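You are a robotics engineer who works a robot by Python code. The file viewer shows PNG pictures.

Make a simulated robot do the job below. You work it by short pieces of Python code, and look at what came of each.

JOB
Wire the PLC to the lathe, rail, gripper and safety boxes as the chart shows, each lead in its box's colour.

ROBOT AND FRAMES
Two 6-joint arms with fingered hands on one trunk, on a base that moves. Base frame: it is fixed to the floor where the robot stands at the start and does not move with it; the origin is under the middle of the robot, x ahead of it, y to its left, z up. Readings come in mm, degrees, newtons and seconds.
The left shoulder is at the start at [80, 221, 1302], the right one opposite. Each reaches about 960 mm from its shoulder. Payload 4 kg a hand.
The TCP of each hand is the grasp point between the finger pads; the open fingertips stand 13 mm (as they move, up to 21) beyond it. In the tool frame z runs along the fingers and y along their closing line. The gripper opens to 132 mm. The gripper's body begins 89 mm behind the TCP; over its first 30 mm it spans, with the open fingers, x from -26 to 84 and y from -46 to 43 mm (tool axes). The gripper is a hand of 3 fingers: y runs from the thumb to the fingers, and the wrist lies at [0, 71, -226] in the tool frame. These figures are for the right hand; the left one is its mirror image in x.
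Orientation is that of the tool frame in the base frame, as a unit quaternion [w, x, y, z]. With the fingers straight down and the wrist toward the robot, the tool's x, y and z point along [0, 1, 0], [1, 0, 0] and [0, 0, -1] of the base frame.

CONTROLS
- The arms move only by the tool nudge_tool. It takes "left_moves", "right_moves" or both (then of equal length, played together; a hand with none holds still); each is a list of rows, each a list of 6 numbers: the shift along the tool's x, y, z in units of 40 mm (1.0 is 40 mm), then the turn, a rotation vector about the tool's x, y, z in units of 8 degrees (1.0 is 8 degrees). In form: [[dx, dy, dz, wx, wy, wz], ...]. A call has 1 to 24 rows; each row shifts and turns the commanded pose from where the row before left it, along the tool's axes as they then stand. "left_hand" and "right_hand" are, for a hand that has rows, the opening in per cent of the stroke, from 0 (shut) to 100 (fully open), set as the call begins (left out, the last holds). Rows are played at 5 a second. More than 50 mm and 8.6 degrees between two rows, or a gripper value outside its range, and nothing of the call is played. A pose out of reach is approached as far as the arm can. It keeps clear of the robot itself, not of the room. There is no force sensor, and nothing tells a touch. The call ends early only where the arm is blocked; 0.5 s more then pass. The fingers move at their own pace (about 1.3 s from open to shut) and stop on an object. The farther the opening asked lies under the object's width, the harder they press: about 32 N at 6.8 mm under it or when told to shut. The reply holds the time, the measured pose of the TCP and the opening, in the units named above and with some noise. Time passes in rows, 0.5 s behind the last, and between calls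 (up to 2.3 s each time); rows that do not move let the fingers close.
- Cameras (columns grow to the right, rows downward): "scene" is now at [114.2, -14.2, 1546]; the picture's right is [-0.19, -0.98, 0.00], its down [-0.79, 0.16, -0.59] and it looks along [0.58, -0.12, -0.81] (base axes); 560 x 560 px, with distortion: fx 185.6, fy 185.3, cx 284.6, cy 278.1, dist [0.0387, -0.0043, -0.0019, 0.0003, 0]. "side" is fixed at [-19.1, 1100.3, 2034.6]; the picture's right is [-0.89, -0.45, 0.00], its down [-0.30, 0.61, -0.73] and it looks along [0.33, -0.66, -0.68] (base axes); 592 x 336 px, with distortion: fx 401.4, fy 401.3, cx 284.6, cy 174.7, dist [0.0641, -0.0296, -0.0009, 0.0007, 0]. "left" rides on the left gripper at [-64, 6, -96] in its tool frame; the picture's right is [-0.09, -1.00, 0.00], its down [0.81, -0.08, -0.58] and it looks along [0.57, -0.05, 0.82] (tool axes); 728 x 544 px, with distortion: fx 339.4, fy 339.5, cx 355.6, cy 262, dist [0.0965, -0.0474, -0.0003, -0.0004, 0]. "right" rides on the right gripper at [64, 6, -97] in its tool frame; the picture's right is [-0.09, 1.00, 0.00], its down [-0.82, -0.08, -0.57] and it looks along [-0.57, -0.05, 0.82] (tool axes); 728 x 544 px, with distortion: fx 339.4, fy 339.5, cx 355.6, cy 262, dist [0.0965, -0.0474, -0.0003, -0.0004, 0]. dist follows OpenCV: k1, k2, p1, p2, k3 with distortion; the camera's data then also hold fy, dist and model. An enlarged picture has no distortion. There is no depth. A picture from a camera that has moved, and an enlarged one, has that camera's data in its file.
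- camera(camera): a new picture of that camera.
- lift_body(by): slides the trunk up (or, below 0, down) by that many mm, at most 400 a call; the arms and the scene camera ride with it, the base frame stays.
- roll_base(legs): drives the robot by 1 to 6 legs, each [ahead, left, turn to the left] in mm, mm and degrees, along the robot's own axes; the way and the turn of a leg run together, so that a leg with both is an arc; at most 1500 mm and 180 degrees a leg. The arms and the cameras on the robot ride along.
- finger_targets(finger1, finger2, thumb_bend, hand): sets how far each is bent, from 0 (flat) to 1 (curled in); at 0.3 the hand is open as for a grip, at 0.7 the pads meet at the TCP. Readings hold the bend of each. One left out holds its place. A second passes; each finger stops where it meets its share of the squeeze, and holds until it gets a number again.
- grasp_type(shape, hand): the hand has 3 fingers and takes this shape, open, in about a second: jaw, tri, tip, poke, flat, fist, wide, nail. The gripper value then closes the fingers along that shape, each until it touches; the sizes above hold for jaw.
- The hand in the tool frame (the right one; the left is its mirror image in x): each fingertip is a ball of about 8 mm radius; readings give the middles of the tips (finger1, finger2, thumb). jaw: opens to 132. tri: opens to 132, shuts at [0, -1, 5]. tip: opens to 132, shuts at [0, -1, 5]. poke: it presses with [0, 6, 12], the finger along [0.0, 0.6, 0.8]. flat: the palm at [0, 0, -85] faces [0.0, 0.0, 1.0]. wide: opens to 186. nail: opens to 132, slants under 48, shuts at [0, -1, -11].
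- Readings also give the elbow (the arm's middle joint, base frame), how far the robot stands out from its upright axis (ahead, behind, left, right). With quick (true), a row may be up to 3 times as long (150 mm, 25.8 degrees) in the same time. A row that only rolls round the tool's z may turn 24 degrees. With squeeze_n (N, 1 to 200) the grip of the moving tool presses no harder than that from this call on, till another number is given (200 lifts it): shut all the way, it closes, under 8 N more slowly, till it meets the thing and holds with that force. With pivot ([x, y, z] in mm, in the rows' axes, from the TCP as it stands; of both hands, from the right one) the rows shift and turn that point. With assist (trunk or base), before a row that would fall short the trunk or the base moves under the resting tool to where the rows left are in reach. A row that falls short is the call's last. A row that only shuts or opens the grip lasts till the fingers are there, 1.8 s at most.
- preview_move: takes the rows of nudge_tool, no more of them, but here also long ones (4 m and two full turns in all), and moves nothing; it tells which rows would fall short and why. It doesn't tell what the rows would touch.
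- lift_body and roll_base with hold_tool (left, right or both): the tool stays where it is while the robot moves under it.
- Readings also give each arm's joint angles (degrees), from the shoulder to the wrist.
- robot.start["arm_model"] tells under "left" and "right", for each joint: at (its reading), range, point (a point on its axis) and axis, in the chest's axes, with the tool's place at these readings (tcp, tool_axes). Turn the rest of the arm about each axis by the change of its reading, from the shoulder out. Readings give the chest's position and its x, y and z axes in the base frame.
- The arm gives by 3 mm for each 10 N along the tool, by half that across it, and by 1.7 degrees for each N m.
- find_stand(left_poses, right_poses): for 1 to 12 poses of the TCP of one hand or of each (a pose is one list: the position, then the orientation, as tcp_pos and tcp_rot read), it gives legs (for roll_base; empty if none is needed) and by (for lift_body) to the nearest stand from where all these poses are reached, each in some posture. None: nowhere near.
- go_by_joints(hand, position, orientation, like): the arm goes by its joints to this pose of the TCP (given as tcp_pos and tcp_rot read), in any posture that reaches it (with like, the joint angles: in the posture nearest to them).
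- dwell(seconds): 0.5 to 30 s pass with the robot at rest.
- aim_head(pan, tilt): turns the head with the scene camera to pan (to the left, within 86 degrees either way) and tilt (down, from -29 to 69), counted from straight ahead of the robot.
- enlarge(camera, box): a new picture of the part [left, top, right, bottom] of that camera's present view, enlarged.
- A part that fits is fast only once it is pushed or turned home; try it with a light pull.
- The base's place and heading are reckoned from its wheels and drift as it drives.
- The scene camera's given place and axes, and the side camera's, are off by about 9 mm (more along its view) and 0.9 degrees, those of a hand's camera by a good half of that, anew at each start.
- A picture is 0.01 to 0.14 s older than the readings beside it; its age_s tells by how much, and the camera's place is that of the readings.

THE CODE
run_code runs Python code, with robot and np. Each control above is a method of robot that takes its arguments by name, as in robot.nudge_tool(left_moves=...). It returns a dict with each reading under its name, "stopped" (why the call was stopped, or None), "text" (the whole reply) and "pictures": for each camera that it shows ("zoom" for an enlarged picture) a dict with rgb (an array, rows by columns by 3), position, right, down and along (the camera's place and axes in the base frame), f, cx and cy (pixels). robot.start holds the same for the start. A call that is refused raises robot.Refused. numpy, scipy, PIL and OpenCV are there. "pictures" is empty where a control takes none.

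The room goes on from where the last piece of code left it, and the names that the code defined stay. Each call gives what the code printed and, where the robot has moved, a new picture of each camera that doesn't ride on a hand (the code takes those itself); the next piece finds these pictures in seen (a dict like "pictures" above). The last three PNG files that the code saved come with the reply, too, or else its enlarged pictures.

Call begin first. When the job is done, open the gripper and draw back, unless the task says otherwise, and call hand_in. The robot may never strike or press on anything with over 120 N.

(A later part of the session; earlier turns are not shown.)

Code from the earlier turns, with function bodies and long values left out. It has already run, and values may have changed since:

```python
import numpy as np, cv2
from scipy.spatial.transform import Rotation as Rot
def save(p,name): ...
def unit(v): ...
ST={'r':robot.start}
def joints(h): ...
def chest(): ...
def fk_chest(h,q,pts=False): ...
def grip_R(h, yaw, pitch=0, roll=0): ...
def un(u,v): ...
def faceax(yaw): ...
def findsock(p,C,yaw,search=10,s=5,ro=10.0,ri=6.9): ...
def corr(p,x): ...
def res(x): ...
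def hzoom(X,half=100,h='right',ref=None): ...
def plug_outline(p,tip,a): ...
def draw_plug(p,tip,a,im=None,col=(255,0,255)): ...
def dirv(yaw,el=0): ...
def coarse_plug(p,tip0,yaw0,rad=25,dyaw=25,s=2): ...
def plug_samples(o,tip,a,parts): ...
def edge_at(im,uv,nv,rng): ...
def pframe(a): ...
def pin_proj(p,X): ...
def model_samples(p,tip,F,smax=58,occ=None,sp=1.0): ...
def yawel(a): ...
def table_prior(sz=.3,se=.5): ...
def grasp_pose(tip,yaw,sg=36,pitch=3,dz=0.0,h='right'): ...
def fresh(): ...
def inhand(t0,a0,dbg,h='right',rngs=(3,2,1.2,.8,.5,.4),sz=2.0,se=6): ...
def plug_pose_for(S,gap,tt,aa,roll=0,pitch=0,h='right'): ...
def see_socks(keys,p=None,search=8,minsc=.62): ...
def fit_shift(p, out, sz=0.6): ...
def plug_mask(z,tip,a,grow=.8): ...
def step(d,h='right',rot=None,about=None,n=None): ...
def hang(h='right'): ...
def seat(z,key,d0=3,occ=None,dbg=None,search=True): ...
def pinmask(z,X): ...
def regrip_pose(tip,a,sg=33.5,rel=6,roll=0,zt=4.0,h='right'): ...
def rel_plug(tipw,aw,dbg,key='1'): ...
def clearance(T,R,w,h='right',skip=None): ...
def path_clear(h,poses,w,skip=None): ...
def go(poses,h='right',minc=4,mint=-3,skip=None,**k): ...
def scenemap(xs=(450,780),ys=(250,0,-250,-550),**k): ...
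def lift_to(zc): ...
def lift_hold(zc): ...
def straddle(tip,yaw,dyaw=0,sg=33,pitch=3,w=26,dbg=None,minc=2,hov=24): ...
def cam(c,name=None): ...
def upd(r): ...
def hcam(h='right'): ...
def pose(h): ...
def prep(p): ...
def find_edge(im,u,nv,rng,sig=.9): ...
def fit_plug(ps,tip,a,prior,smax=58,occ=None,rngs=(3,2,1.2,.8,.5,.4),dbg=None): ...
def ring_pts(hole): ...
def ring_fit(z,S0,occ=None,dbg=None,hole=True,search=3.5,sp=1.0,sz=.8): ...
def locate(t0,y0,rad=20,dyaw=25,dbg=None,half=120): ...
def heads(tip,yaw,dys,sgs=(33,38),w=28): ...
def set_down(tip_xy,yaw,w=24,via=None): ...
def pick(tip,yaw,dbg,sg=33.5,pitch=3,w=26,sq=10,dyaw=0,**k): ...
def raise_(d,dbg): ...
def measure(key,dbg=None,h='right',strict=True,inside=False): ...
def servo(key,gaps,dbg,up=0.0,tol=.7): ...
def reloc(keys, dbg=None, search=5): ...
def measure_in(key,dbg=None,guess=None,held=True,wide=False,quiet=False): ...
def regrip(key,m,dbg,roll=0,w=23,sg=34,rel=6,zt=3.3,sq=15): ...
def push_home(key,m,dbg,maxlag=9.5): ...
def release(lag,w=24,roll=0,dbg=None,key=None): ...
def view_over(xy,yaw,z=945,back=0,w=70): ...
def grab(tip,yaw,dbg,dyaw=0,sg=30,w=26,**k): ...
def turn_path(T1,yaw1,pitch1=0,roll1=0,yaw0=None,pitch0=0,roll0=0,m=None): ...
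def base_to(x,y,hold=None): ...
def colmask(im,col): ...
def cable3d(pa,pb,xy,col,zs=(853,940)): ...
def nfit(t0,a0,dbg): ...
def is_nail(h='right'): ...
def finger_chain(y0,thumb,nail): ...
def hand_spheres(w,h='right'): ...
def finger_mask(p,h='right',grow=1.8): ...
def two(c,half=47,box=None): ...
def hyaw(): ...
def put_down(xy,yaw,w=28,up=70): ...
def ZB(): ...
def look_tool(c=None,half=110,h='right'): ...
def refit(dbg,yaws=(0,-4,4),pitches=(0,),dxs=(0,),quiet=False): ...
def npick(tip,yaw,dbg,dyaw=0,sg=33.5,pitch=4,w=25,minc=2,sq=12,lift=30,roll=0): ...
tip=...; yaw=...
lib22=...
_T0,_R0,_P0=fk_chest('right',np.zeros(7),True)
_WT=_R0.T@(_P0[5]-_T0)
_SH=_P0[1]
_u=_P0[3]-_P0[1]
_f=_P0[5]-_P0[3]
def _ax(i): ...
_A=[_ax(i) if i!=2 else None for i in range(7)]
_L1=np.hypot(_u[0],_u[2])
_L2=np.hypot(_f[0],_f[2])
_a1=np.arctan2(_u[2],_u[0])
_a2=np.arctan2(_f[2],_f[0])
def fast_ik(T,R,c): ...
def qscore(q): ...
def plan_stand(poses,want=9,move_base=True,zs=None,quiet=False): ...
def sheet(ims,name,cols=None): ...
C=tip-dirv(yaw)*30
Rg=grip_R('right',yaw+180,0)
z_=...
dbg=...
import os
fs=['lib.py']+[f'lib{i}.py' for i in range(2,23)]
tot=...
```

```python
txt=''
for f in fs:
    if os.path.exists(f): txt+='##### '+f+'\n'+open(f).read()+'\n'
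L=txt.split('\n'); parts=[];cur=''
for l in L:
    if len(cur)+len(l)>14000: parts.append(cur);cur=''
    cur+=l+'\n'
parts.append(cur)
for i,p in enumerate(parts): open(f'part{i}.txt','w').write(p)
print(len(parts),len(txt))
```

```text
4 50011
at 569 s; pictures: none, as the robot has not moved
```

View /workdir/runs/start0/part0.txt

```text
     1	##### lib.py
     2	
     3	import numpy as np, cv2
     4	from PIL import Image, ImageDraw
     5	from scipy.spatial.transform import Rotation as Rot
     6	def save(p,name):
     7	    Image.fromarray(np.asarray(p['rgb'] if isinstance(p,dict) else p).astype(np.uint8)).save(name)
     8	def camK(p):
     9	    K=np.array([[p['f'],0,p['cx']],[0,p.get('fy',p['f']),p['cy']],[0,0,1.]])
    10	    d=np.array(p['dist'],float) if p.get('dist') is not None else np.zeros(5)
    11	    R=np.array([p['right'],p['down'],p['along']],float).T
    12	    return K,d,R,np.array(p['position'],float)
    13	def ray(p,uv):
    14	    K,d,R,o=camK(p)
    15	    n=cv2.undistortPointsIter(np.array([[uv]],float),K,d,None,None,(3,50,1e-9))[0,0]
    16	    v=R@np.array([n[0],n[1],1.]); return o,v/np.linalg.norm(v)
    17	def proj(p,X):
    18	    K,d,R,o=camK(p)
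    19	    X=np.atleast_2d(np.array(X,float))
    20	    Xc=(X-o)@R
    21	    uv,_=cv2.projectPoints(Xc,np.zeros(3),np.zeros(3),K,d)
    22	    uv=uv[:,0,:]
    23	    return uv[0] if len(uv)==1 else uv
    24	def onz(p,uv,z):
    25	    o,v=ray(p,uv); return o+v*(z-o[2])/v[2]
    26	def onplane(p,uv,P,n):
    27	    o,v=ray(p,uv); return o+v*np.dot(np.array(P)-o,n)/np.dot(v,n)
    28	def tri(*obs):
    29	    A=np.zeros((3,3));b=np.zeros(3);rs=[]
    30	    for p,uv in obs:
    31	        o,v=ray(p,uv);M=np.eye(3)-np.outer(v,v);A+=M;b+=M@o;rs.append((o,M))
    32	    X=np.linalg.solve(A,b)
    33	    return X,[round(float(np.linalg.norm(M@(X-o))),1) for o,M in rs]
    34	def q2R(q): return Rot.from_quat([q[1],q[2],q[3],q[0]]).as_matrix()
    35	def R2q(R):
    36	    q=Rot.from_matrix(R).as_quat(); return [float(q[3]),float(q[0]),float(q[1]),float(q[2])]
    37	def unit(v):
    38	    v=np.array(v,float); return v/np.linalg.norm(v)
    39	
    40	##### lib2.py
    41	
    42	from scipy.optimize import least_squares
    43	AM=robot.start['arm_model']
    44	ST={'r':robot.start}
    45	def upd(r):
    46	    if 'left_tcp_pos' in r: ST['r']=r
    47	    return r
    48	def pose(h):
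    49	    r=ST['r']; return np.array(r[h+'_tcp_pos'],float), q2R(r[h+'_tcp_rot'])
    50	def joints(h): return np.array(ST['r'][h+'_joint angles'],float)
    51	def chest():
    52	    r=ST['r']; return np.array(r['chest position'],float), np.array(r['chest axes'],float).T
    53	def fk_chest(h,q,pts=False):
    54	    m=AM[h]; R=np.eye(3); t=np.zeros(3); P=[]
    55	    for i in range(7):
    56	        a=np.array(m['axis'][i]); p=np.array(m['point'][i])
    57	        P.append(R@p+t)
    58	        if np.linalg.norm(a)<.5: continue
    59	        Ri=Rot.from_rotvec(a/np.linalg.norm(a)*np.radians(q[i]-m['at'][i])).as_matrix()
    60	        t=t+R@(p-Ri@p); R=R@Ri
    61	    T=R@np.array(m['tcp'])+t; RT=R@np.array(m['tool_axes']).T
    62	    return (T,RT,np.array(P)) if pts else (T,RT)
    63	def fk(h,q,ch=None):
    64	    c,Rc=ch or chest(); T,R,P=fk_chest(h,q,True)
    65	    return c+Rc@T, Rc@R, c+P@Rc.T
    66	IDX=[0,1,3,4,5,6]
    67	def ik(h,p,R,q0,ch=None):
    68	    rg=np.array(AM[h]['range'])[IDX]
    69	    def full(x):
    70	        q=np.zeros(7); q[IDX]=x; return q
    71	    def f(x):
    72	        T,RT,_=fk(h,full(x),ch)
    73	        return np.r_[T-p, 300*Rot.from_matrix(RT@R.T).as_rotvec()]
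    74	    x0=np.clip(np.array(q0,float)[IDX],rg[:,0]+.01,rg[:,1]-.01)
    75	    s=least_squares(f,x0,bounds=(rg[:,0],rg[:,1]),max_nfev=60)
    76	    return full(s.x), float(np.linalg.norm(s.fun))
    77	def ik_all(h,p,R,ch=None):
    78	    out=[]
    79	    for q5 in (-120,-40,40,120):
    80	      for q6 in (-60,60):
    81	        for q7 in (-100,100):
    82	            q,e=ik(h,p,R,[0,30,0,70,q5,q6,q7],ch)
    83	            if e<1 and not any(np.abs(q-o).max()<3 for o in out): out.append(q)
    84	    return out
    85	def margin(h,q):
    86	    rg=np.array(AM[h]['range'])[IDX]; x=np.array(q)[IDX]
    87	    return float(min((x-rg[:,0]).min(),(rg[:,1]-x).min()))
    88	def Rz(a): return Rot.from_euler('z',a,degrees=True).as_matrix()
    89	def Ry(a): return Rot.from_euler('y',a,degrees=True).as_matrix()
    90	def Rx(a): return Rot.from_euler('x',a,degrees=True).as_matrix()
    91	def grip_R(h,yaw,pitch=0,roll=0):
    92	    # camera behind, looking along heading yaw; pitch>0: fingers lean forward (hand leans back)
    93	    B=np.array([[-1,0,0],[0,1,0],[0,0,-1.]]).T if h=='right' else np.array([[1,0,0],[0,-1,0],[0,0,-1.]]).T
    94	    return Rz(yaw)@Rx(roll)@Ry(-pitch)@B
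    95	def rows_to(p0,R0,p1,R1,step=30,astep=6,n=None):
    96	    rv=Rot.from_matrix(R0.T@R1).as_rotvec()
    97	    if n is None: n=max(1,int(np.ceil(max(np.linalg.norm(p1-p0)/step,np.degrees(np.linalg.norm(rv))/astep))))
    98	    rows=[];R=R0.copy();dR=Rot.from_rotvec(rv/n).as_matrix()
    99	    for i in range(n):
   100	        rows.append([float(x) for x in np.r_[R.T@(p1-p0)/n/40,np.degrees(rv)/n/8]]); R=R@dR
   101	    return rows
   102	def status(h):
   103	    r=ST['r'];p,R=pose(h)
   104	    print(h,'p',p,'q',joints(h),'w',r[h+'_grip_width'],'stopped',r.get('stopped'),'t',r['clock'])
   105	
   106	##### lib3.py
   107	
   108	def topmap(pics,z=862,xr=(280,1080),yr=(-820,420),s=1.0,name='map.png',grid=True):
   109	    xs=np.arange(xr[1],xr[0],-1/s); ys=np.arange(yr[1],yr[0],-1/s)
   110	    X,Y=np.meshgrid(xs,ys,indexing='ij'); P=np.stack([X,Y,np.full_like(X,z)],-1).reshape(-1,3)
   111	    out=np.zeros(X.shape+(3,),np.uint8); best=np.full(X.shape,-1.)
   112	    for p in pics:
   113	        K,d,R,o=camK(p); Pc=(P-o)@R; zc=np.maximum(Pc[:,2],1e-3); x=Pc[:,0]/zc;y=Pc[:,1]/zc;r2=x*x+y*y
   114	        k=1+d[0]*r2+d[1]*r2*r2
   115	        u=(K[0,0]*(x*k+2*d[2]*x*y+d[3]*(r2+2*x*x))+K[0,2]).reshape(X.shape).astype(np.float32)
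   116	        v=(K[1,1]*(y*k+d[2]*(r2+2*y*y)+2*d[3]*x*y)+K[1,2]).reshape(X.shape).astype(np.float32)
   117	        H,W=p['rgb'].shape[:2]
   118	        m=np.minimum(np.minimum(u,W-1-u),np.minimum(v,H-1-v)); m[((Pc[:,2]<=1)|(r2>3.5)).reshape(X.shape)]=-2
   119	        im=cv2.remap(np.ascontiguousarray(p['rgb']).astype(np.uint8),u,v,cv2.INTER_CUBIC)
   120	        sel=(m>best)&(m>=0); out[sel]=im[sel]; best[sel]=m[sel]
   121	    im=Image.fromarray(out); dr=ImageDraw.Draw(im)
   122	    if grid:
   123	        g=100 if s<2 else (50 if s<4 else 10)
   124	        for x in range(int(np.ceil(xr[0]/g))*g,int(xr[1])+1,g):
   125	            dr.text((2,(xr[1]-x)*s-5),str(x),fill=(255,255,0))
   126	            for y in range(int(np.ceil(yr[0]/g))*g,int(yr[1])+1,g):
   127	                u,v=(yr[1]-y)*s,(xr[1]-x)*s; a=3 if s<4 else 1; dr.line([u-a,v,u+a,v],fill=(255,0,255)); dr.line([u,v-a,u,v+a],fill=(255,0,255))
   128	        for y in range(int(np.ceil(yr[0]/g))*g,int(yr[1])+1,g): dr.text(((yr[1]-y)*s-10,2),str(y),fill=(255,255,0))
   129	    if name: im.save(name)
   130	    return out
   131	def zoomat(cam,X,half=50,ref=None):
   132	    p=ref or robot.camera(camera=cam)['pictures'][cam]
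   133	    u,v=proj(p,X); H,W=p['rgb'].shape[:2]; hv=half*H/W
   134	    u=min(max(u,half),W-half); v=min(max(v,hv),H-hv)
   135	    return robot.enlarge(camera=cam,box=[float(u-half),float(v-hv),float(u+half),float(v+hv)])['pictures']['zoom']
   136	def scenemap(**k):
   137	    ref=robot.camera(camera='scene')['pictures']['scene']
   138	    pics=[zoomat('scene',[x,y,860],55,ref) for x in (450,780) for y in (250,0,-250,-550)]
   139	    topmap(pics,**k); return pics
   140	
   141	##### lib4.py
   142	
   143	def play(h,rows,hand=None,**k):
   144	    r=None
   145	    for i in range(0,len(rows),24):
   146	        a={h+'_moves':rows[i:i+24]}
   147	        if hand is not None and i==0: a[h+'_hand']=float(hand)
   148	        r=upd(robot.nudge_tool(**a,**k))
   149	        if r.get('stopped'): print('STOPPED',r['stopped']); break
   150	    return r
   151	def checkpath(h,poses,step=40,astep=8,minm=1.5,verbose=False):
   152	    p,R=pose(h); q=joints(h); worst=999
   153	    for p1,R1 in poses:
   154	        p1=np.array(p1,float); rv=Rot.from_matrix(R.T@R1).as_rotvec()
   155	        n=max(1,int(np.ceil(max(np.linalg.norm(p1-p)/step,np.degrees(np.linalg.norm(rv))/astep))))
   156	        for i in range(1,n+1):
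   157	            q,e=ik(h,p+(p1-p)*i/n,R@Rot.from_rotvec(rv*i/n).as_matrix(),q)
   158	            worst=min(worst,margin(h,q))
   159	            if verbose: print(q,round(e,1))
   160	            if e>1: print('path fails at',p+(p1-p)*i/n,q,round(e,1)); return False
   161	        p,R=p1,R1
   162	    if worst<minm: print('low margin',worst,q)
   163	    return worst>=minm
   164	def move(h,poses,step=30,astep=6,hand=None,check=True,fix=0,quiet=False,**k):
   165	    if isinstance(poses,tuple): poses=[poses]
   166	    if check and not checkpath(h,poses): raise RuntimeError('path not reachable')
   167	    r=play(h,path_rows(h,poses,step,astep),hand,**k)
   168	    if r.get('stopped'): status(h); raise RuntimeError('stopped: '+str(r['stopped']))
   169	    p1,R1=poses[-1]
   170	    for i in range(fix):
   171	        p,R=pose(h)
   172	        if np.linalg.norm(p-p1)<.5 and np.degrees(Rot.from_matrix(R.T@R1).magnitude())<.25: break
   173	        r=play(h,path_rows(h,[(p1,R1)],step,astep))
   174	    p,R=pose(h)
   175	    if not quiet: print(h,'at',p,'err',p-p1,'ang %.2f'%np.degrees(Rot.from_matrix(R.T@R1).magnitude()),'q',joints(h).round(),'w',ST['r'][h+'_grip_width'])
   176	    return r
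   177	def grip(h,width=None,pct=None,n=1,**k):
   178	    pct=pct if pct is not None else width/132*100
   179	    r=play(h,[[0,0,0,0,0,0]]*n,pct,**k)
   180	    print(h,'w',r[h+'_grip_width'],'bend',r[h+'_bend'],'tips',r[h+'_fingertips']); return r
   181	def cam(c,name=None):
   182	    p=robot.camera(camera=c)['pictures'][c]
   183	    if name: save(p,name)
   184	    return p
   185	def zoom(c,box,name=None):
   186	    p=robot.enlarge(camera=c,box=[float(x) for x in box])['pictures']['zoom']
   187	    if name: save(p,name)
   188	    return p
   189	def sheet(ims,name,cols=None):
   190	    ims=[np.asarray(i['rgb'] if isinstance(i,dict) else i) for i in ims]
   191	    cols=cols or len(ims); H=max(i.shape[0] for i in ims); W=max(i.shape[1] for i in ims)
   192	    out=np.zeros((H*((len(ims)+cols-1)//cols),W*cols,3),np.uint8)
   193	    for k,i in enumerate(ims): out[(k//cols)*H:(k//cols)*H+i.shape[0],(k%cols)*W:(k%cols)*W+i.shape[1]]=i
   194	    save(out,name)
   195	
   196	##### lib5.py
   197	
   198	def patch(p,C,e1,e2,half,s):
   199	    hx,hy=(half,half) if np.isscalar(half) else half
   200	    a=np.arange(-hx*s,hx*s+1)/s; b=np.arange(-hy*s,hy*s+1)/s; A,B=np.meshgrid(a,b)
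   201	    P=np.array(C)+A[...,None]*np.array(e1)+B[...,None]*np.array(e2)
   202	    K,d,R,o=camK(p); Pc=(P-o)@R; zc=np.maximum(Pc[...,2],1e-3); x=Pc[...,0]/zc;y=Pc[...,1]/zc;r2=x*x+y*y
   203	    k=1+d[0]*r2+d[1]*r2*r2
   204	    u=K[0,0]*(x*k+2*d[2]*x*y+d[3]*(r2+2*x*x))+K[0,2]; v=K[1,1]*(y*k+d[2]*(r2+2*y*y)+2*d[3]*x*y)+K[1,2]
   205	    u[r2>2.2]=-10
   206	    return cv2.remap(np.ascontiguousarray(p['rgb']).astype(np.uint8),u.astype(np.float32),v.astype(np.float32),cv2.INTER_CUBIC)
   207	def faceax(yaw):
   208	    n=Rz(yaw)@[1,0,0]; return n,Rz(yaw)@[0,-1,0],np.array([0,0,-1.])
   209	def findsock(p,C,yaw,search=10,s=5,ro=10.0,ri=6.9):
   210	    n,e1,e2=faceax(yaw); h=search+13
   211	    im=patch(p,C,e1,e2,h,s).astype(np.float32)
   212	    a=np.arange(-12*s,12*s+1)/s; A,B=np.meshgrid(a,a); r=np.hypot(A,B)
   213	    sg=lambda x:1/(1+np.exp(-x/0.25))
   214	    T=(sg(ro-r)*sg(r-ri)).astype(np.float32); M=((r<11.8)&(r>5.9)).astype(np.float32)
   215	    T0=(T-(T*M).sum()/M.sum())*M; T0/=np.sqrt((T0**2).sum())
   216	    num=0;den=0
   217	    for c in range(3):
   218	        I=im[...,c]; cc=cv2.matchTemplate(I,T0,cv2.TM_CCORR); m=cv2.matchTemplate(I,M,cv2.TM_CCORR); m2=cv2.matchTemplate(I*I,M,cv2.TM_CCORR)
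   219	        num=num+cc**2; den=den+m2-m*m/M.sum()
   220	    sc=num/(den+M.sum()*30)
   221	    # hole must be dark
   222	    Hm=(r<3.5).astype(np.float32); dk=cv2.matchTemplate(im.max(2),Hm/Hm.sum(),cv2.TM_CCORR); sc=sc*(dk<75)
   223	    j,i=np.unravel_index(np.argmax(sc),sc.shape)
   224	    di=dj=0
   225	    if 0<i<sc.shape[1]-1 and 0<j<sc.shape[0]-1:
   226	        f=lambda a,b,c:0.5*(a-c)/(a-2*b+c-1e-9)
   227	        di=f(*sc[j,i-1:i+2]); dj=f(*sc[j-1:j+2,i])
   228	    x=(i+di)/s-(h-12); y=(j+dj)/s-(h-12)
   229	    X=np.array(C)+x*e1+y*e2
   230	    return X,float(sc[j,i]),im.astype(np.uint8),(x,y)
   231	
   232	##### lib6.py
   233	
   234	ZT=852.0; ZP=859.5
   235	def hcam(h='right'): return corr(cam(h),HE[h])
   236	def hzoom(X,half=100,h='right',ref=None): 
   237	    ref=ref or hcam(h)
   238	    return corr(zoomat(h,X,half,ref),HE[h])
   239	PROF=[(0,2.3),(2,3.8),(12,3.8),(12,6.8),(12.8,7.4),(24,7.4),(46,7.4),(49,6.0),(49,4.35),(58,3.0)]
   240	def plug_outline(p,tip,a):
   241	    o=np.array(p['position']); w=unit(np.cross(a,tip-a*25-o)); v=np.cross(w,a); L=[]
   242	    for sg in (1,-1):
   243	        pts=[]
   244	        for s,r in PROF:
   245	            C=tip-a*s; D=np.dot(C-o,v); k=r/D
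   246	            pts.append(C+r*(sg*w*np.sqrt(1-k*k)-v*k))
   247	        L.append(proj(p,pts))
   248	    for s,r in [(0,2.3),(2,3.8),(12.8,7.4),(24,7.4),(46,7.4),(49,6.),(58,3.)]:
   249	        t=np.linspace(-np.pi/2,np.pi/2,15)
   250	        L.append(proj(p,[tip-a*s+r*(w*np.sin(x)-v*np.cos(x)) for x in t]))
   251	    return L
   252	def draw_plug(p,tip,a,im=None,col=(255,0,255)):
   253	    im=np.ascontiguousarray(p['rgb']).copy() if im is None else im
   254	    for l in plug_outline(p,tip,a): cv2.polylines(im,[np.round(l*16).astype(np.int32)],False,col,1,cv2.LINE_AA,4)
   255	    return im
   256	def dirv(yaw,el=0): return Rz(yaw)@Ry(-el)@[1,0,0]
   257	def coarse_plug(p,tip0,yaw0,rad=25,dyaw=25,s=2):
   258	    C=np.array([tip0[0],tip0[1],ZP]); best=(-9,)
   259	    big=patch(p,C,[1,0,0],[0,1,0],90,s).astype(np.float32)+1
   260	    ch=big/big.sum(2,keepdims=True); ok=big.sum(2)>40
   261	    g=(big[...,1]>big[...,0]*1.04)&(big[...,1]>big[...,2]*1.04)&ok
   262	    med=np.median(ch[g],0); br=np.median(big.sum(2)[g])
   263	    for yaw in np.arange(yaw0-dyaw,yaw0+dyaw+.1,2.5):
   264	        a=dirv(yaw); w=dirv(yaw+90)
   265	        im=patch(p,C-a*25,a,w,(rad+32,rad+13),s).astype(np.float32)+1
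   266	        valid=im.sum(2)>4
   267	        cd=np.linalg.norm(im/im.sum(2,keepdims=True)-med,axis=2); rel=im.sum(2)/br
   268	        dark=(np.clip((0.55-rel)/0.2,0,1)*valid).astype(np.float32)
   269	        body=(np.clip((cd-0.015)/0.015,0,1)*(1-dark)*valid).astype(np.float32)
   270	        S,W=np.meshgrid(25-np.arange(-32*s,32*s+1)/s,np.abs(np.arange(-13*s,13*s+1)/s))
   271	        f=lambda I,M:cv2.matchTemplate(I,(M/M.sum()).astype(np.float32),cv2.TM_CCORR)
   272	        sc=f(dark,(S>1)&(S<9)&(W<3.5))-f(dark,((S>-6)&(S<-1)&(W<5))|((S>16)&(S<46)&(W<6)))+f(body,(S>26)&(S<46)&(W<7))-f(body,((S>26)&(S<48)&(W>8.5))|((S>52)&(W>5)&(W<9)))
   273	        j,i=np.unravel_index(np.argmax(sc),sc.shape)
   274	        if sc[j,i]>best[0]: best=(float(sc[j,i]),C+a*(i/s-rad)+w*(j/s-rad),float(yaw))
   275	    return best
   276	def plug_samples(o,tip,a,parts):
   277	    w=unit(np.cross(a,tip-a*25-o)); v=np.cross(w,a); P=[];N=[];K=[]
   278	    def sil(s,r,sg,k_):
   279	        C=tip-a*s; k=r/np.dot(C-o,v); nn=sg*w*np.sqrt(1-k*k)-v*k; P.append(C+r*nn); N.append(nn); K.append(k_)
   280	    def circ(s,r,angs,k_,sgn=1):
   281	        for x in np.radians(angs):
   282	            P.append(tip-a*s+r*(w*np.sin(x)-v*np.cos(x))); N.append(a*sgn); K.append(k_)
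   283	    for sg in (1,-1):
   284	        if 'pin' in parts:
   285	            for s in parts['pin']: sil(s,3.8,sg,'pin')
   286	        if 'body' in parts:
   287	            for s in parts['body']: sil(s,7.4,sg,'body')
   288	    return P,N,K,w,v,circ
   289	def edge_at(im,uv,nv,rng):
   290	    t=np.arange(-rng,rng+.01,.5); tv=np.array([-nv[1],nv[0]])
   291	    pts=uv+t[None,:,None]*nv+np.arange(-2,3)[:,None,None]*tv
   292	
```

View /workdir/runs/start0/part1.txt

```text
     1	    pr=cv2.remap(im,pts[...,0].astype(np.float32),pts[...,1].astype(np.float32),cv2.INTER_LINEAR,borderMode=cv2.BORDER_REPLICATE).mean(0)
     2	    return t,pr
     3	
     4	##### lib7.py
     5	
     6	from scipy.spatial import ConvexHull
     7	PARTS={'pin':[(0,2.3),(2,3.8),(12,3.8)],'body':[(12,6.8),(12.8,7.4),(46,7.4),(49,6.0)],'rel':[(49,4.35),(58,3.0)]}
     8	def pframe(a):
     9	    w=unit(np.cross([0.01,0.02,1.],a)); return np.array([a,w,np.cross(a,w)]).T
    10	def pin_proj(p,X):
    11	    K,d,R,o=camK(p)
    12	    if np.any(d): return proj(p,X)
    13	    Y=(X-o)@R; return np.c_[K[0,0]*Y[:,0]/Y[:,2]+K[0,2],K[1,1]*Y[:,1]/Y[:,2]+K[1,2]]
    14	def model_samples(p,tip,F,smax=58,occ=None,sp=1.0):
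    15	    t=np.linspace(0,2*np.pi,48,endpoint=False); H={}; S=[]
    16	    o=np.array(p['position']); pxmm=p['f']/np.dot(tip-F[:,0]*25-o,p['along'])
    17	    for k,pr in PARTS.items():
    18	        L=np.concatenate([np.c_[np.full(48,-s),r*np.cos(t),r*np.sin(t)] for s,r in pr]); uv=pin_proj(p,tip+L@F.T)
    19	        hv=ConvexHull(uv).vertices; H[k]=(L[hv],uv[hv])
    20	    behind=np.dot(tip-F[:,0]*12-o,F[:,0])>0
    21	    for k,(L,uv) in H.items():
    22	        acc=0
    23	        for i in range(len(L)):
    24	            j=(i+1)%len(L); e=uv[j]-uv[i]; ln=np.linalg.norm(e)
    25	            if ln<1e-6: continue
    26	            while acc<ln:
    27	                f=acc/ln; acc+=sp*pxmm; Lp=L[i]*(1-f)+L[j]*f; u=uv[i]+e*f
    28	                if -Lp[0]>smax or -Lp[0]>57: continue
    29	                hid=False
    30	                for k2,(L2,uv2) in H.items():
    31	                    if k2==k or (k=='body' and k2=='pin' and behind): continue
    32	                    if cv2.pointPolygonTest(uv2.astype(np.float32),(float(u[0]),float(u[1])),True)>-0.4*pxmm: hid=True
    33	                if not hid: S.append((Lp,np.array([e[1],-e[0]])/ln,k))
    34	            acc-=ln
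    35	    if smax>24:
    36	        for x in t:
    37	            Lp=np.array([-24,7.4*np.cos(x),7.4*np.sin(x)]); nn=F@np.array([0,np.cos(x),np.sin(x)]); X=tip+F@Lp
    38	            vv=unit(o-X); vp=unit(vv-F[:,0]*np.dot(vv,F[:,0]))
    39	            if np.dot(nn,vp)>0.35:
    40	                uv=pin_proj(p,np.array([X,X+F@np.array([0,-np.sin(x),np.cos(x)])*.1])); e=unit(uv[1]-uv[0]); S.append((Lp,np.array([e[1],-e[0]]),'ring'))
    41	    uv=pin_proj(p,tip+np.array([s[0] for s in S])@F.T); Hh,W=p['rgb'].shape[:2]; keep=[]
    42	    for s,u in zip(S,uv):
    43	        if not(3<u[0]<W-4 and 3<u[1]<Hh-4): continue
    44	        if occ is not None and occ[int(u[1]),int(u[0])]: continue
    45	        keep.append(s)
    46	    return keep,pxmm
    47	def fit_plug(ps,tip,a,prior,smax=58,occ=None,rngs=(3,2,1.2,.8,.5,.4),dbg=None):
    48	    if isinstance(ps,dict): ps=[ps]; occ=[occ]
    49	    elif occ is None: occ=[None]*len(ps)
    50	    ims=[np.log(cv2.GaussianBlur(np.asarray(p['rgb']).astype(np.float32),(0,0),1.0)+25) for p in ps]
    51	    tip=np.array(tip,float); a=unit(a)
    52	    for rng in rngs:
    53	        F=pframe(a); D=[]
    54	        for p,im,oc in zip(ps,ims,occ):
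    55	            S,pxmm=model_samples(p,tip,F,smax,oc)
    56	            if not S: continue
    57	            L=np.array([s[0] for s in S]); N=np.array([s[1] for s in S]); uv=pin_proj(p,tip+L@F.T); tg=[];wt=[]
    58	            for u,nv in zip(uv,N):
    59	                t,pr=edge_at(im,u,nv,max(rng*pxmm,2.5)); dg=np.gradient(pr,axis=0)*2; m=dg.mean(1,keepdims=True)
    60	                g=np.sqrt(m[:,0]**2+9*((dg-m)**2).mean(1))
    61	                g2=g*np.exp(-.5*(t/(max(rng*pxmm,2.5)*.9))**2); g2[[0,-1]]=0
    62	                pk=(g>=np.roll(g,1))&(g>=np.roll(g,-1)); i=np.argmax(g2*pk)
    63	                tg.append(u+nv*t[i]); wt.append(min(g[i]/0.04,1.0)*(i>0))
    64	            D.append((p,L,N,np.array(tg),np.array(wt),pxmm))
    65	        def par(x):
    66	            dR=Rot.from_rotvec(F@np.array([0,x[3],x[4]])/57.3).as_matrix(); return tip+x[:3],dR@F
    67	        def f(x):
    68	            t2,F2=par(x); out=[]
    69	            for p,L,N,tg,wt,pxmm in D:
    70	                r=((pin_proj(p,t2+L@F2.T)-tg)*N).sum(1)/pxmm; c=max(rng/4,.1)
    71	                out.append(wt*np.sign(r)*np.sqrt(np.log1p((r/c)**2)+1e-12)*c/.25)
    72	            return np.r_[np.concatenate(out),prior(t2,F2[:,0])]
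    73	        s=least_squares(f,np.zeros(5)+1e-4,max_nfev=25); tip,F2=par(s.x); a=F2[:,0]
    74	    rr=np.concatenate([((pin_proj(p,tip+L@F2.T)-tg)*N).sum(1)/pxmm+(wt<.3)*9 for p,L,N,tg,wt,pxmm in D])
    75	    inl=float(np.mean(np.abs(rr)<.2))
    76	    if dbg is not None:
    77	        for p,L,N,tg,wt,pxmm in D:
    78	            im=np.ascontiguousarray(p['rgb']).copy()
    79	            for u,t_,w in zip(pin_proj(p,tip+L@F2.T),tg,wt):
    80	                cv2.circle(im,tuple(np.round(u*16).astype(int).tolist()),20,(255,0,255) if (np.linalg.norm(u-t_)<.2*pxmm and w>.3) else (0,255,255),-1,cv2.LINE_AA,4)
    81	            dbg.append(im[::-1,::-1])
    82	    return tip,a,inl
    83	def yawel(a): return float(np.degrees(np.arctan2(a[1],a[0]))),float(np.degrees(np.arcsin(a[2])))
    84	def table_prior(sz=.3,se=.5): return lambda t,a: np.array([((t-a*30)[2]-ZP)/sz,np.degrees(a[2])/se])
    85	
    86	##### lib8.py
    87	
    88	def finger_mask(p,h='right',grow=1.8):
    89	    T,R=pose(h); tips=np.array(ST['r'][h+'_fingertips'],float); H,W=p['rgb'].shape[:2]; m=np.zeros((H,W),np.uint8)
    90	    for i,t in enumerate(tips):
    91	        sg=1 if i<2 else -1; t=t.copy(); t[0]=np.sign(t[0])*12 if i<2 else 0; t[2]=4.6
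    92	        for l in np.arange(0,62,3):
    93	            c=t+np.array([0,sg*.6,-.8])*min(l,26)+np.array([0,sg*.38,-.92])*max(l-26,0); r=8+grow+min(l,30)/10
    94	            X=T+R@c; d=np.dot(X-p['position'],p['along']); uv=pin_proj(p,X[None])[0]
    95	            cv2.circle(m,(int(uv[0]),int(uv[1])),int(r*p['f']/d*1.03),1,-1)
    96	    return m>0
    97	def look_tool(c=(-8,0,4.5),half=100,h='right'):
    98	    T,R=pose(h); return hzoom(T+R@np.array(c,float),half,h)
    99	def fresh():
   100	    return upd(robot.dwell(seconds=.5))
   101	
   102	##### lib9.py
   103	
   104	def plug_pose_for(S,gap,tt,aa,roll=0,pitch=0,h='right'):
   105	    n=faceax(FY)[0]; R=grip_R(h,FY,0,roll); v=R@aa; ax=np.cross(v,n); s=np.linalg.norm(ax)
   106	    if s>1e-6: R=Rot.from_rotvec(ax/s*np.arcsin(min(s,1))).as_matrix()@R
   107	    if pitch: R=Rot.from_rotvec(-np.radians(pitch)*(Rz(FY)@[0,1,0])).as_matrix()@R
   108	    return S-n*gap-R@tt,R
   109	def see_socks(keys,p=None,search=8,minsc=.62):
   110	    p=p or hcam(); out={}
   111	    for k in keys:
   112	        X,sc,_,xy=findsock(p,SOCK[k],FY,search)
   113	        if sc>minsc: out[k]=(X,sc,xy)
   114	    return p,out
   115	def fit_shift(p,out,sz=0.6):
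   116	    # shift of the socket row that explains the seen sockets
   117	    o=np.array(p['position'])
   118	    def f(d):
   119	        r=[]
   120	        for k,(X,sc,xy) in out.items():
   121	            v=unit(X-o); e=SOCK[k]+d-o; r+=list((e-v*np.dot(e,v))/.08)
   122	        return np.r_[r,d[2]/sz,d[:2]/10]
   123	    s=least_squares(f,np.zeros(3)); return s.x
   124	
   125	##### lib10.py
   126	
   127	G={}
   128	def ring_fit(z,S0,sz=1.0,occ=None,dbg=None):
   129	    # 3D centre of a socket ring from its outer and inner edge in an enlarged picture
   130	    n,e1,e2=faceax(FY); im=np.log(cv2.GaussianBlur(np.asarray(z['rgb']).astype(np.float32),(0,0),1.0)+25); S=np.array(S0,float)
   131	    t=np.linspace(0,2*np.pi,60,endpoint=False); U=np.cos(t)[:,None]*e1+np.sin(t)[:,None]*e2; V=-np.sin(t)[:,None]*e1+np.cos(t)[:,None]*e2
   132	    L=np.r_[U*9.5,U*6.42]; V=np.r_[V,V]; pxmm=z['f']/np.dot(S-z['position'],z['along']); H,W=im.shape[:2]
   133	    for rng in (.8,.5,.35):
   134	        uv=pin_proj(z,S+L); e=pin_proj(z,S+L+V*.1)-uv; N=np.c_[e[:,1],-e[:,0]]/np.linalg.norm(e,axis=1)[:,None]; tg=[];wt=[]
   135	        for u,nv in zip(uv,N):
   136	            if not(3<u[0]<W-4 and 3<u[1]<H-4) or (occ is not None and occ[int(u[1]),int(u[0])]): tg.append(u);wt.append(0);continue
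   137	            tt,pr=edge_at(im,u,nv,max(rng*pxmm,2.5)); dg=np.gradient(pr,axis=0)*2; m=dg.mean(1,keepdims=True); g=np.sqrt(m[:,0]**2+9*((dg-m)**2).mean(1))
   138	            i=int(np.argmax(g[1:-1]))+1; d=.5*(g[i-1]-g[i+1])/(g[i-1]-2*g[i]+g[i+1]-1e-9); tg.append(u+nv*(tt[i]+.5*np.clip(d,-1,1))); wt.append(min(g[i]/.04,1))
   139	        tg=np.array(tg);wt=np.array(wt)
   140	        f=lambda x:np.r_[wt*((pin_proj(z,x+L)-tg)*N).sum(1)/pxmm/.12,(x[2]-S0[2])/sz]
   141	        S=least_squares(f,S,loss='cauchy').x
   142	    r=((pin_proj(z,S+L)-tg)*N).sum(1)/pxmm; ok=(np.abs(r)<.15)&(wt>.3)
   143	    if dbg is not None:
   144	        for u,o,w in zip(pin_proj(z,S+L),ok,wt):
   145	            if w>0: cv2.circle(dbg,(int((W-1-u[0])*16),int((H-1-u[1])*16)),16,(0,255,0) if o else (255,0,0),-1,cv2.LINE_AA,4)
   146	    return S,int(ok.sum())
   147	def plug_mask(z,tip,a,grow=.8):
   148	    H,W=z['rgb'].shape[:2]; m=np.zeros((H,W),np.uint8); F=pframe(a); t=np.linspace(0,2*np.pi,32,endpoint=False)
   149	    for k,pr in PARTS.items():
   150	        L=np.concatenate([np.c_[np.full(32,-s+(grow if s in(0,12) else 0)),(r+grow)*np.cos(t),(r+grow)*np.sin(t)] for s,r in pr])
   151	        cv2.fillConvexPoly(m,cv2.convexHull(pin_proj(z,tip+L@F.T).astype(np.int32)),1)
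   152	    return m>0
   153	def measure(key,dbg=None,h='right',half=None):
   154	    T,R=pose(h); ref=hcam(h); n,e1,e2=faceax(FY); tt,aa=G['tt'],G['aa']
   155	    ua=proj(ref,SOCK[key]+[0,0,12]); ub=proj(ref,T+R@(tt-aa*54)); c=(ua+ub)/2
   156	    hv=max(np.abs(ua-ub)[1]/2+8,60); hu=hv*728/544
   157	    z=corr(zoom(h,[c[0]-hu,c[1]-hv,c[0]+hu,c[1]+hv]),HE[h]); oc=finger_mask(z,h)
   158	    a0=aa.copy(); c0=tt-aa*(tt[0]/aa[0])
   159	    def pr(t,a):
   160	        t_=R.T@(t-T); a_=R.T@a; c=t_-a_*(t_[0]/a_[0])
   161	        return np.array([(c[2]-c0[2])/1.0,(c[2]-5.5)/2.,np.degrees(a_[2]-a0[2])/3])
   162	    d=[]; tip,a,inl=fit_plug(z,T+R@tt,R@aa,pr,occ=oc,dbg=d,rngs=(2.5,1.5,.8,.5,.4))
   163	    G['tt'],G['aa']=R.T@(tip-T),R.T@a; im=np.ascontiguousarray(d[0])
   164	    gap=np.dot(SOCK[key]-tip,n)
   165	    X,sc,_,xy=findsock(z,SOCK[key],FY,6)
   166	    if sc<.45: X=SOCK[key]
   167	    o=np.array(z['position']); v=unit(X-o); X=o+v*np.dot(SOCK[key]-o,v)
   168	    S,ok=ring_fit(z,X,1.0,oc|plug_mask(z,tip,a),im)
   169	    if ok>=35: SOCK[key]=S.copy()
   170	    else: S=SOCK[key]
   171	    e=S-tip; yw,el=yawel(a); tt,aa=G['tt'],G['aa']
   172	    print('%s gap %.1f right %.1f up %.1f | yaw %.1f el %.1f | tip'%(key,e@n,e@e1,e[2],yw-FY,el),tt,'inl %.2f ring %d (%.2f)'%(inl,ok,sc),'S',S,'w',ST['r'][h+'_grip_width'])
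   173	    if dbg is not None: dbg.append(im)
   174	    return e,tip,a
   175	def step(d,h='right',rot=None,about=None,n=None):
   176	    T,R=pose(h); R1=R; T1=T+d
   177	    if rot is not None:
   178	        dR=Rot.from_rotvec(rot).as_matrix(); R1=dR@R; T1=about+dR@(T-about)+d
   179	    r=play(h,rows_to(T,R,T1,R1,8,3,n)); return r
   180	def servo(key,gaps,dbg,gain=1.0,up=0.0):
   181	    n=faceax(FY)[0]; e,tip,a=measure(key)
   182	    for g in gaps:
   183	        lat=e-n*(e@n)+[0,0,up]; rv=np.cross(a,n); rv[:2]*=0.5
   184	        step(n*(e@n-g)+lat*gain,rot=rv if (g>4 and np.linalg.norm(rv)>np.radians(.8)) else None,about=tip); fresh()
   185	        e,tip,a=measure(key,dbg)
   186	    return e
   187	
   188	##### lib11.py
   189	
   190	BOXES=[(-240,-158,979),(-146,-31,966),(-21,301,998),(310,391,998),(405,486,959)]
   191	PLUGGED=[]
   192	def hand_spheres(w,h='right'):
   193	    y0=w/2+8; S=[]
   194	    for x,sg in ((12,1),(-12,1),(0,-1)):
   195	        pts=[(y0,4.6,8),(max(y0+2,31+(y0-16)*.7),-17,10),(42+(y0-16)*.4,-46,12),(33,-92,13)]
   196	        for (a,b) in zip(pts[:-1],pts[1:]):
   197	            for f in (0,.33,.66):
   198	                y,z,r=np.array(a)*(1-f)+np.array(b)*f; S.append((x,sg*y,z,r))
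   199	    for x in (-14,14):
   200	        for y in (-30,0,30):
   201	            for z in (-100,-125): S.append((x,y,z,14))
   202	    S+=[(64,6,-97,22),(45,6,-125,18),(0,25,-165,42),(0,71,-226,62)]
   203	    S=np.array(S,float)
   204	    if h=='left': S[:,0]*=-1
   205	    return S
   206	def clearance(T,R,w,h='right',skip=None):
   207	    S=hand_spheres(w,h); C=T+S[:,:3]@R.T; r=S[:,3]; n,e1,e2=faceax(FY); O=SOCK['1']
   208	    u=(C-O)@e1; d=(C-O)@n; z=C[:,2]; out={}
   209	    def boxd(u0,u1,d0,d1,z1):
   210	        q=np.c_[np.maximum(u0-u,u-u1),np.maximum(d0-d,d-d1),z-z1]
   211	        return float((np.linalg.norm(np.maximum(q,0),axis=1)+np.minimum(q.max(1),0)-r).min())
   212	    out['box']=min(boxd(a,b,0,72,t) for a,b,t in BOXES)
   213	    out['board']=boxd(-290,530,70,170,1420); out['table']=float((z-r).min()-ZT)
   214	    pl=999
   215	    for k in PLUGGED:
   216	        if k==skip: continue
   217	        for s0,s1,rr in ((0,36,7.4),(36,55,4)):
   218	            t=np.clip((SOCK[k]-C)@n,s0,s1); pl=min(pl,float((np.linalg.norm(SOCK[k]-t[:,None]*n-C,axis=1)-r-rr).min()))
   219	    out['plug']=pl
   220	    return out
   221	def path_clear(h,poses,w,skip=None):
   222	    p,R=pose(h); worst={}
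   223	    for p1,R1 in poses:
   224	        p1=np.array(p1,float); rv=Rot.from_matrix(R.T@R1).as_rotvec(); m=max(1,int(np.ceil(max(np.linalg.norm(p1-p)/8,np.degrees(np.linalg.norm(rv))/4))))
   225	        for i in range(1,m+1):
   226	            for k,v in clearance(p+(p1-p)*i/m,R@Rot.from_rotvec(rv*i/m).as_matrix(),w,h,skip).items(): worst[k]=min(worst.get(k,999),v)
   227	        p,R=p1,R1
   228	    return {k:round(v,1) for k,v in worst.items()}
   229	def go(poses,h='right',minc=4,mint=-3,skip=None,**k):
   230	    if isinstance(poses,tuple): poses=[poses]
   231	    w=max(ST['r'][h+'_grip_width'],(k.get('hand') or 0)*1.32); c=path_clear(h,poses,w,skip)
   232	    if min(c['box'],c['board']-10,c['plug'])<minc or c['table']<mint: raise RuntimeError('clearance '+str(c))
   233	    return move(h,poses,**k)
   234	
   235	##### lib12.py
   236	
   237	def lift_to(zc):
   238	    d=zc-chest()[0][2]
   239	    if abs(d)>4: upd(robot.lift_body(by=float(d)))
   240	def lift_hold(zc):
   241	    d=zc-chest()[0][2]
   242	    if abs(d)>4:
   243	        r=upd(robot.lift_body(by=float(d),hold_tool='right'))
   244	        if r.get('stopped'): print('STOPPED',r['stopped'])
   245	def straddle(tip,yaw,dyaw=0,sg=33,pitch=3,w=26,dbg=None,minc=2,hov=24):
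   246	    def gp(tip,yaw):
   247	        R=grip_R('right',yaw+dyaw,pitch); C=np.array([tip[0],tip[1],0])-dirv(yaw)*sg
   248	        T=C-R@np.array([0,-.5,4.5]); T[2]=864.4+12*np.sin(np.radians(abs(pitch))); return T,R
   249	    T,R=gp(tip,yaw)
   250	    go((T+[0,0,hov],R),hand=w/1.32,step=20,minc=minc,quiet=True); fresh()
   251	    z=hzoom(tip-dirv(yaw)*28,100); oc=finger_mask(z)
   252	    sc,t1,y1=coarse_plug(z,tip,yaw,rad=6,dyaw=7.5)
   253	    res=[fit_plug(z,t0,dirv(y0),table_prior(.7,1),occ=oc) for t0,y0 in ((np.array([tip[0],tip[1],ZP]),yaw),(t1-dirv(y1),y1))]
   254	    t2,a2,inl=max(res,key=lambda r:r[2]); print('hover fit',t2,np.round(yawel(a2),1),'inl %.2f'%inl)
   255	    if inl<.7:
   256	        if dbg is not None: dbg.append(draw_plug(z,t2,a2)[::-1,::-1])
   257	        raise RuntimeError('poor fit')
   258	    tip,yaw=t2,yawel(a2)[0]; T,R=gp(tip,yaw)
   259	    go((T+[0,0,6],R),step=10,minc=minc,quiet=True); fresh()
   260	    Tc,Rc=pose('right'); z=look_tool(); t3,a3,inl=fit_plug(z,tip,dirv(yaw),table_prior(.7,1),occ=finger_mask(z))
   261	    if inl>.7: tip,yaw=t3,yawel(a3)[0]; T,R=gp(tip,yaw)
   262	    go((T+[0,0,-2.2],R),step=5,minc=minc-1,mint=-5,quiet=True); fresh()
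   263	    Tc,Rc=pose('right'); print('down at',Tc,end=' ')
   264	
```

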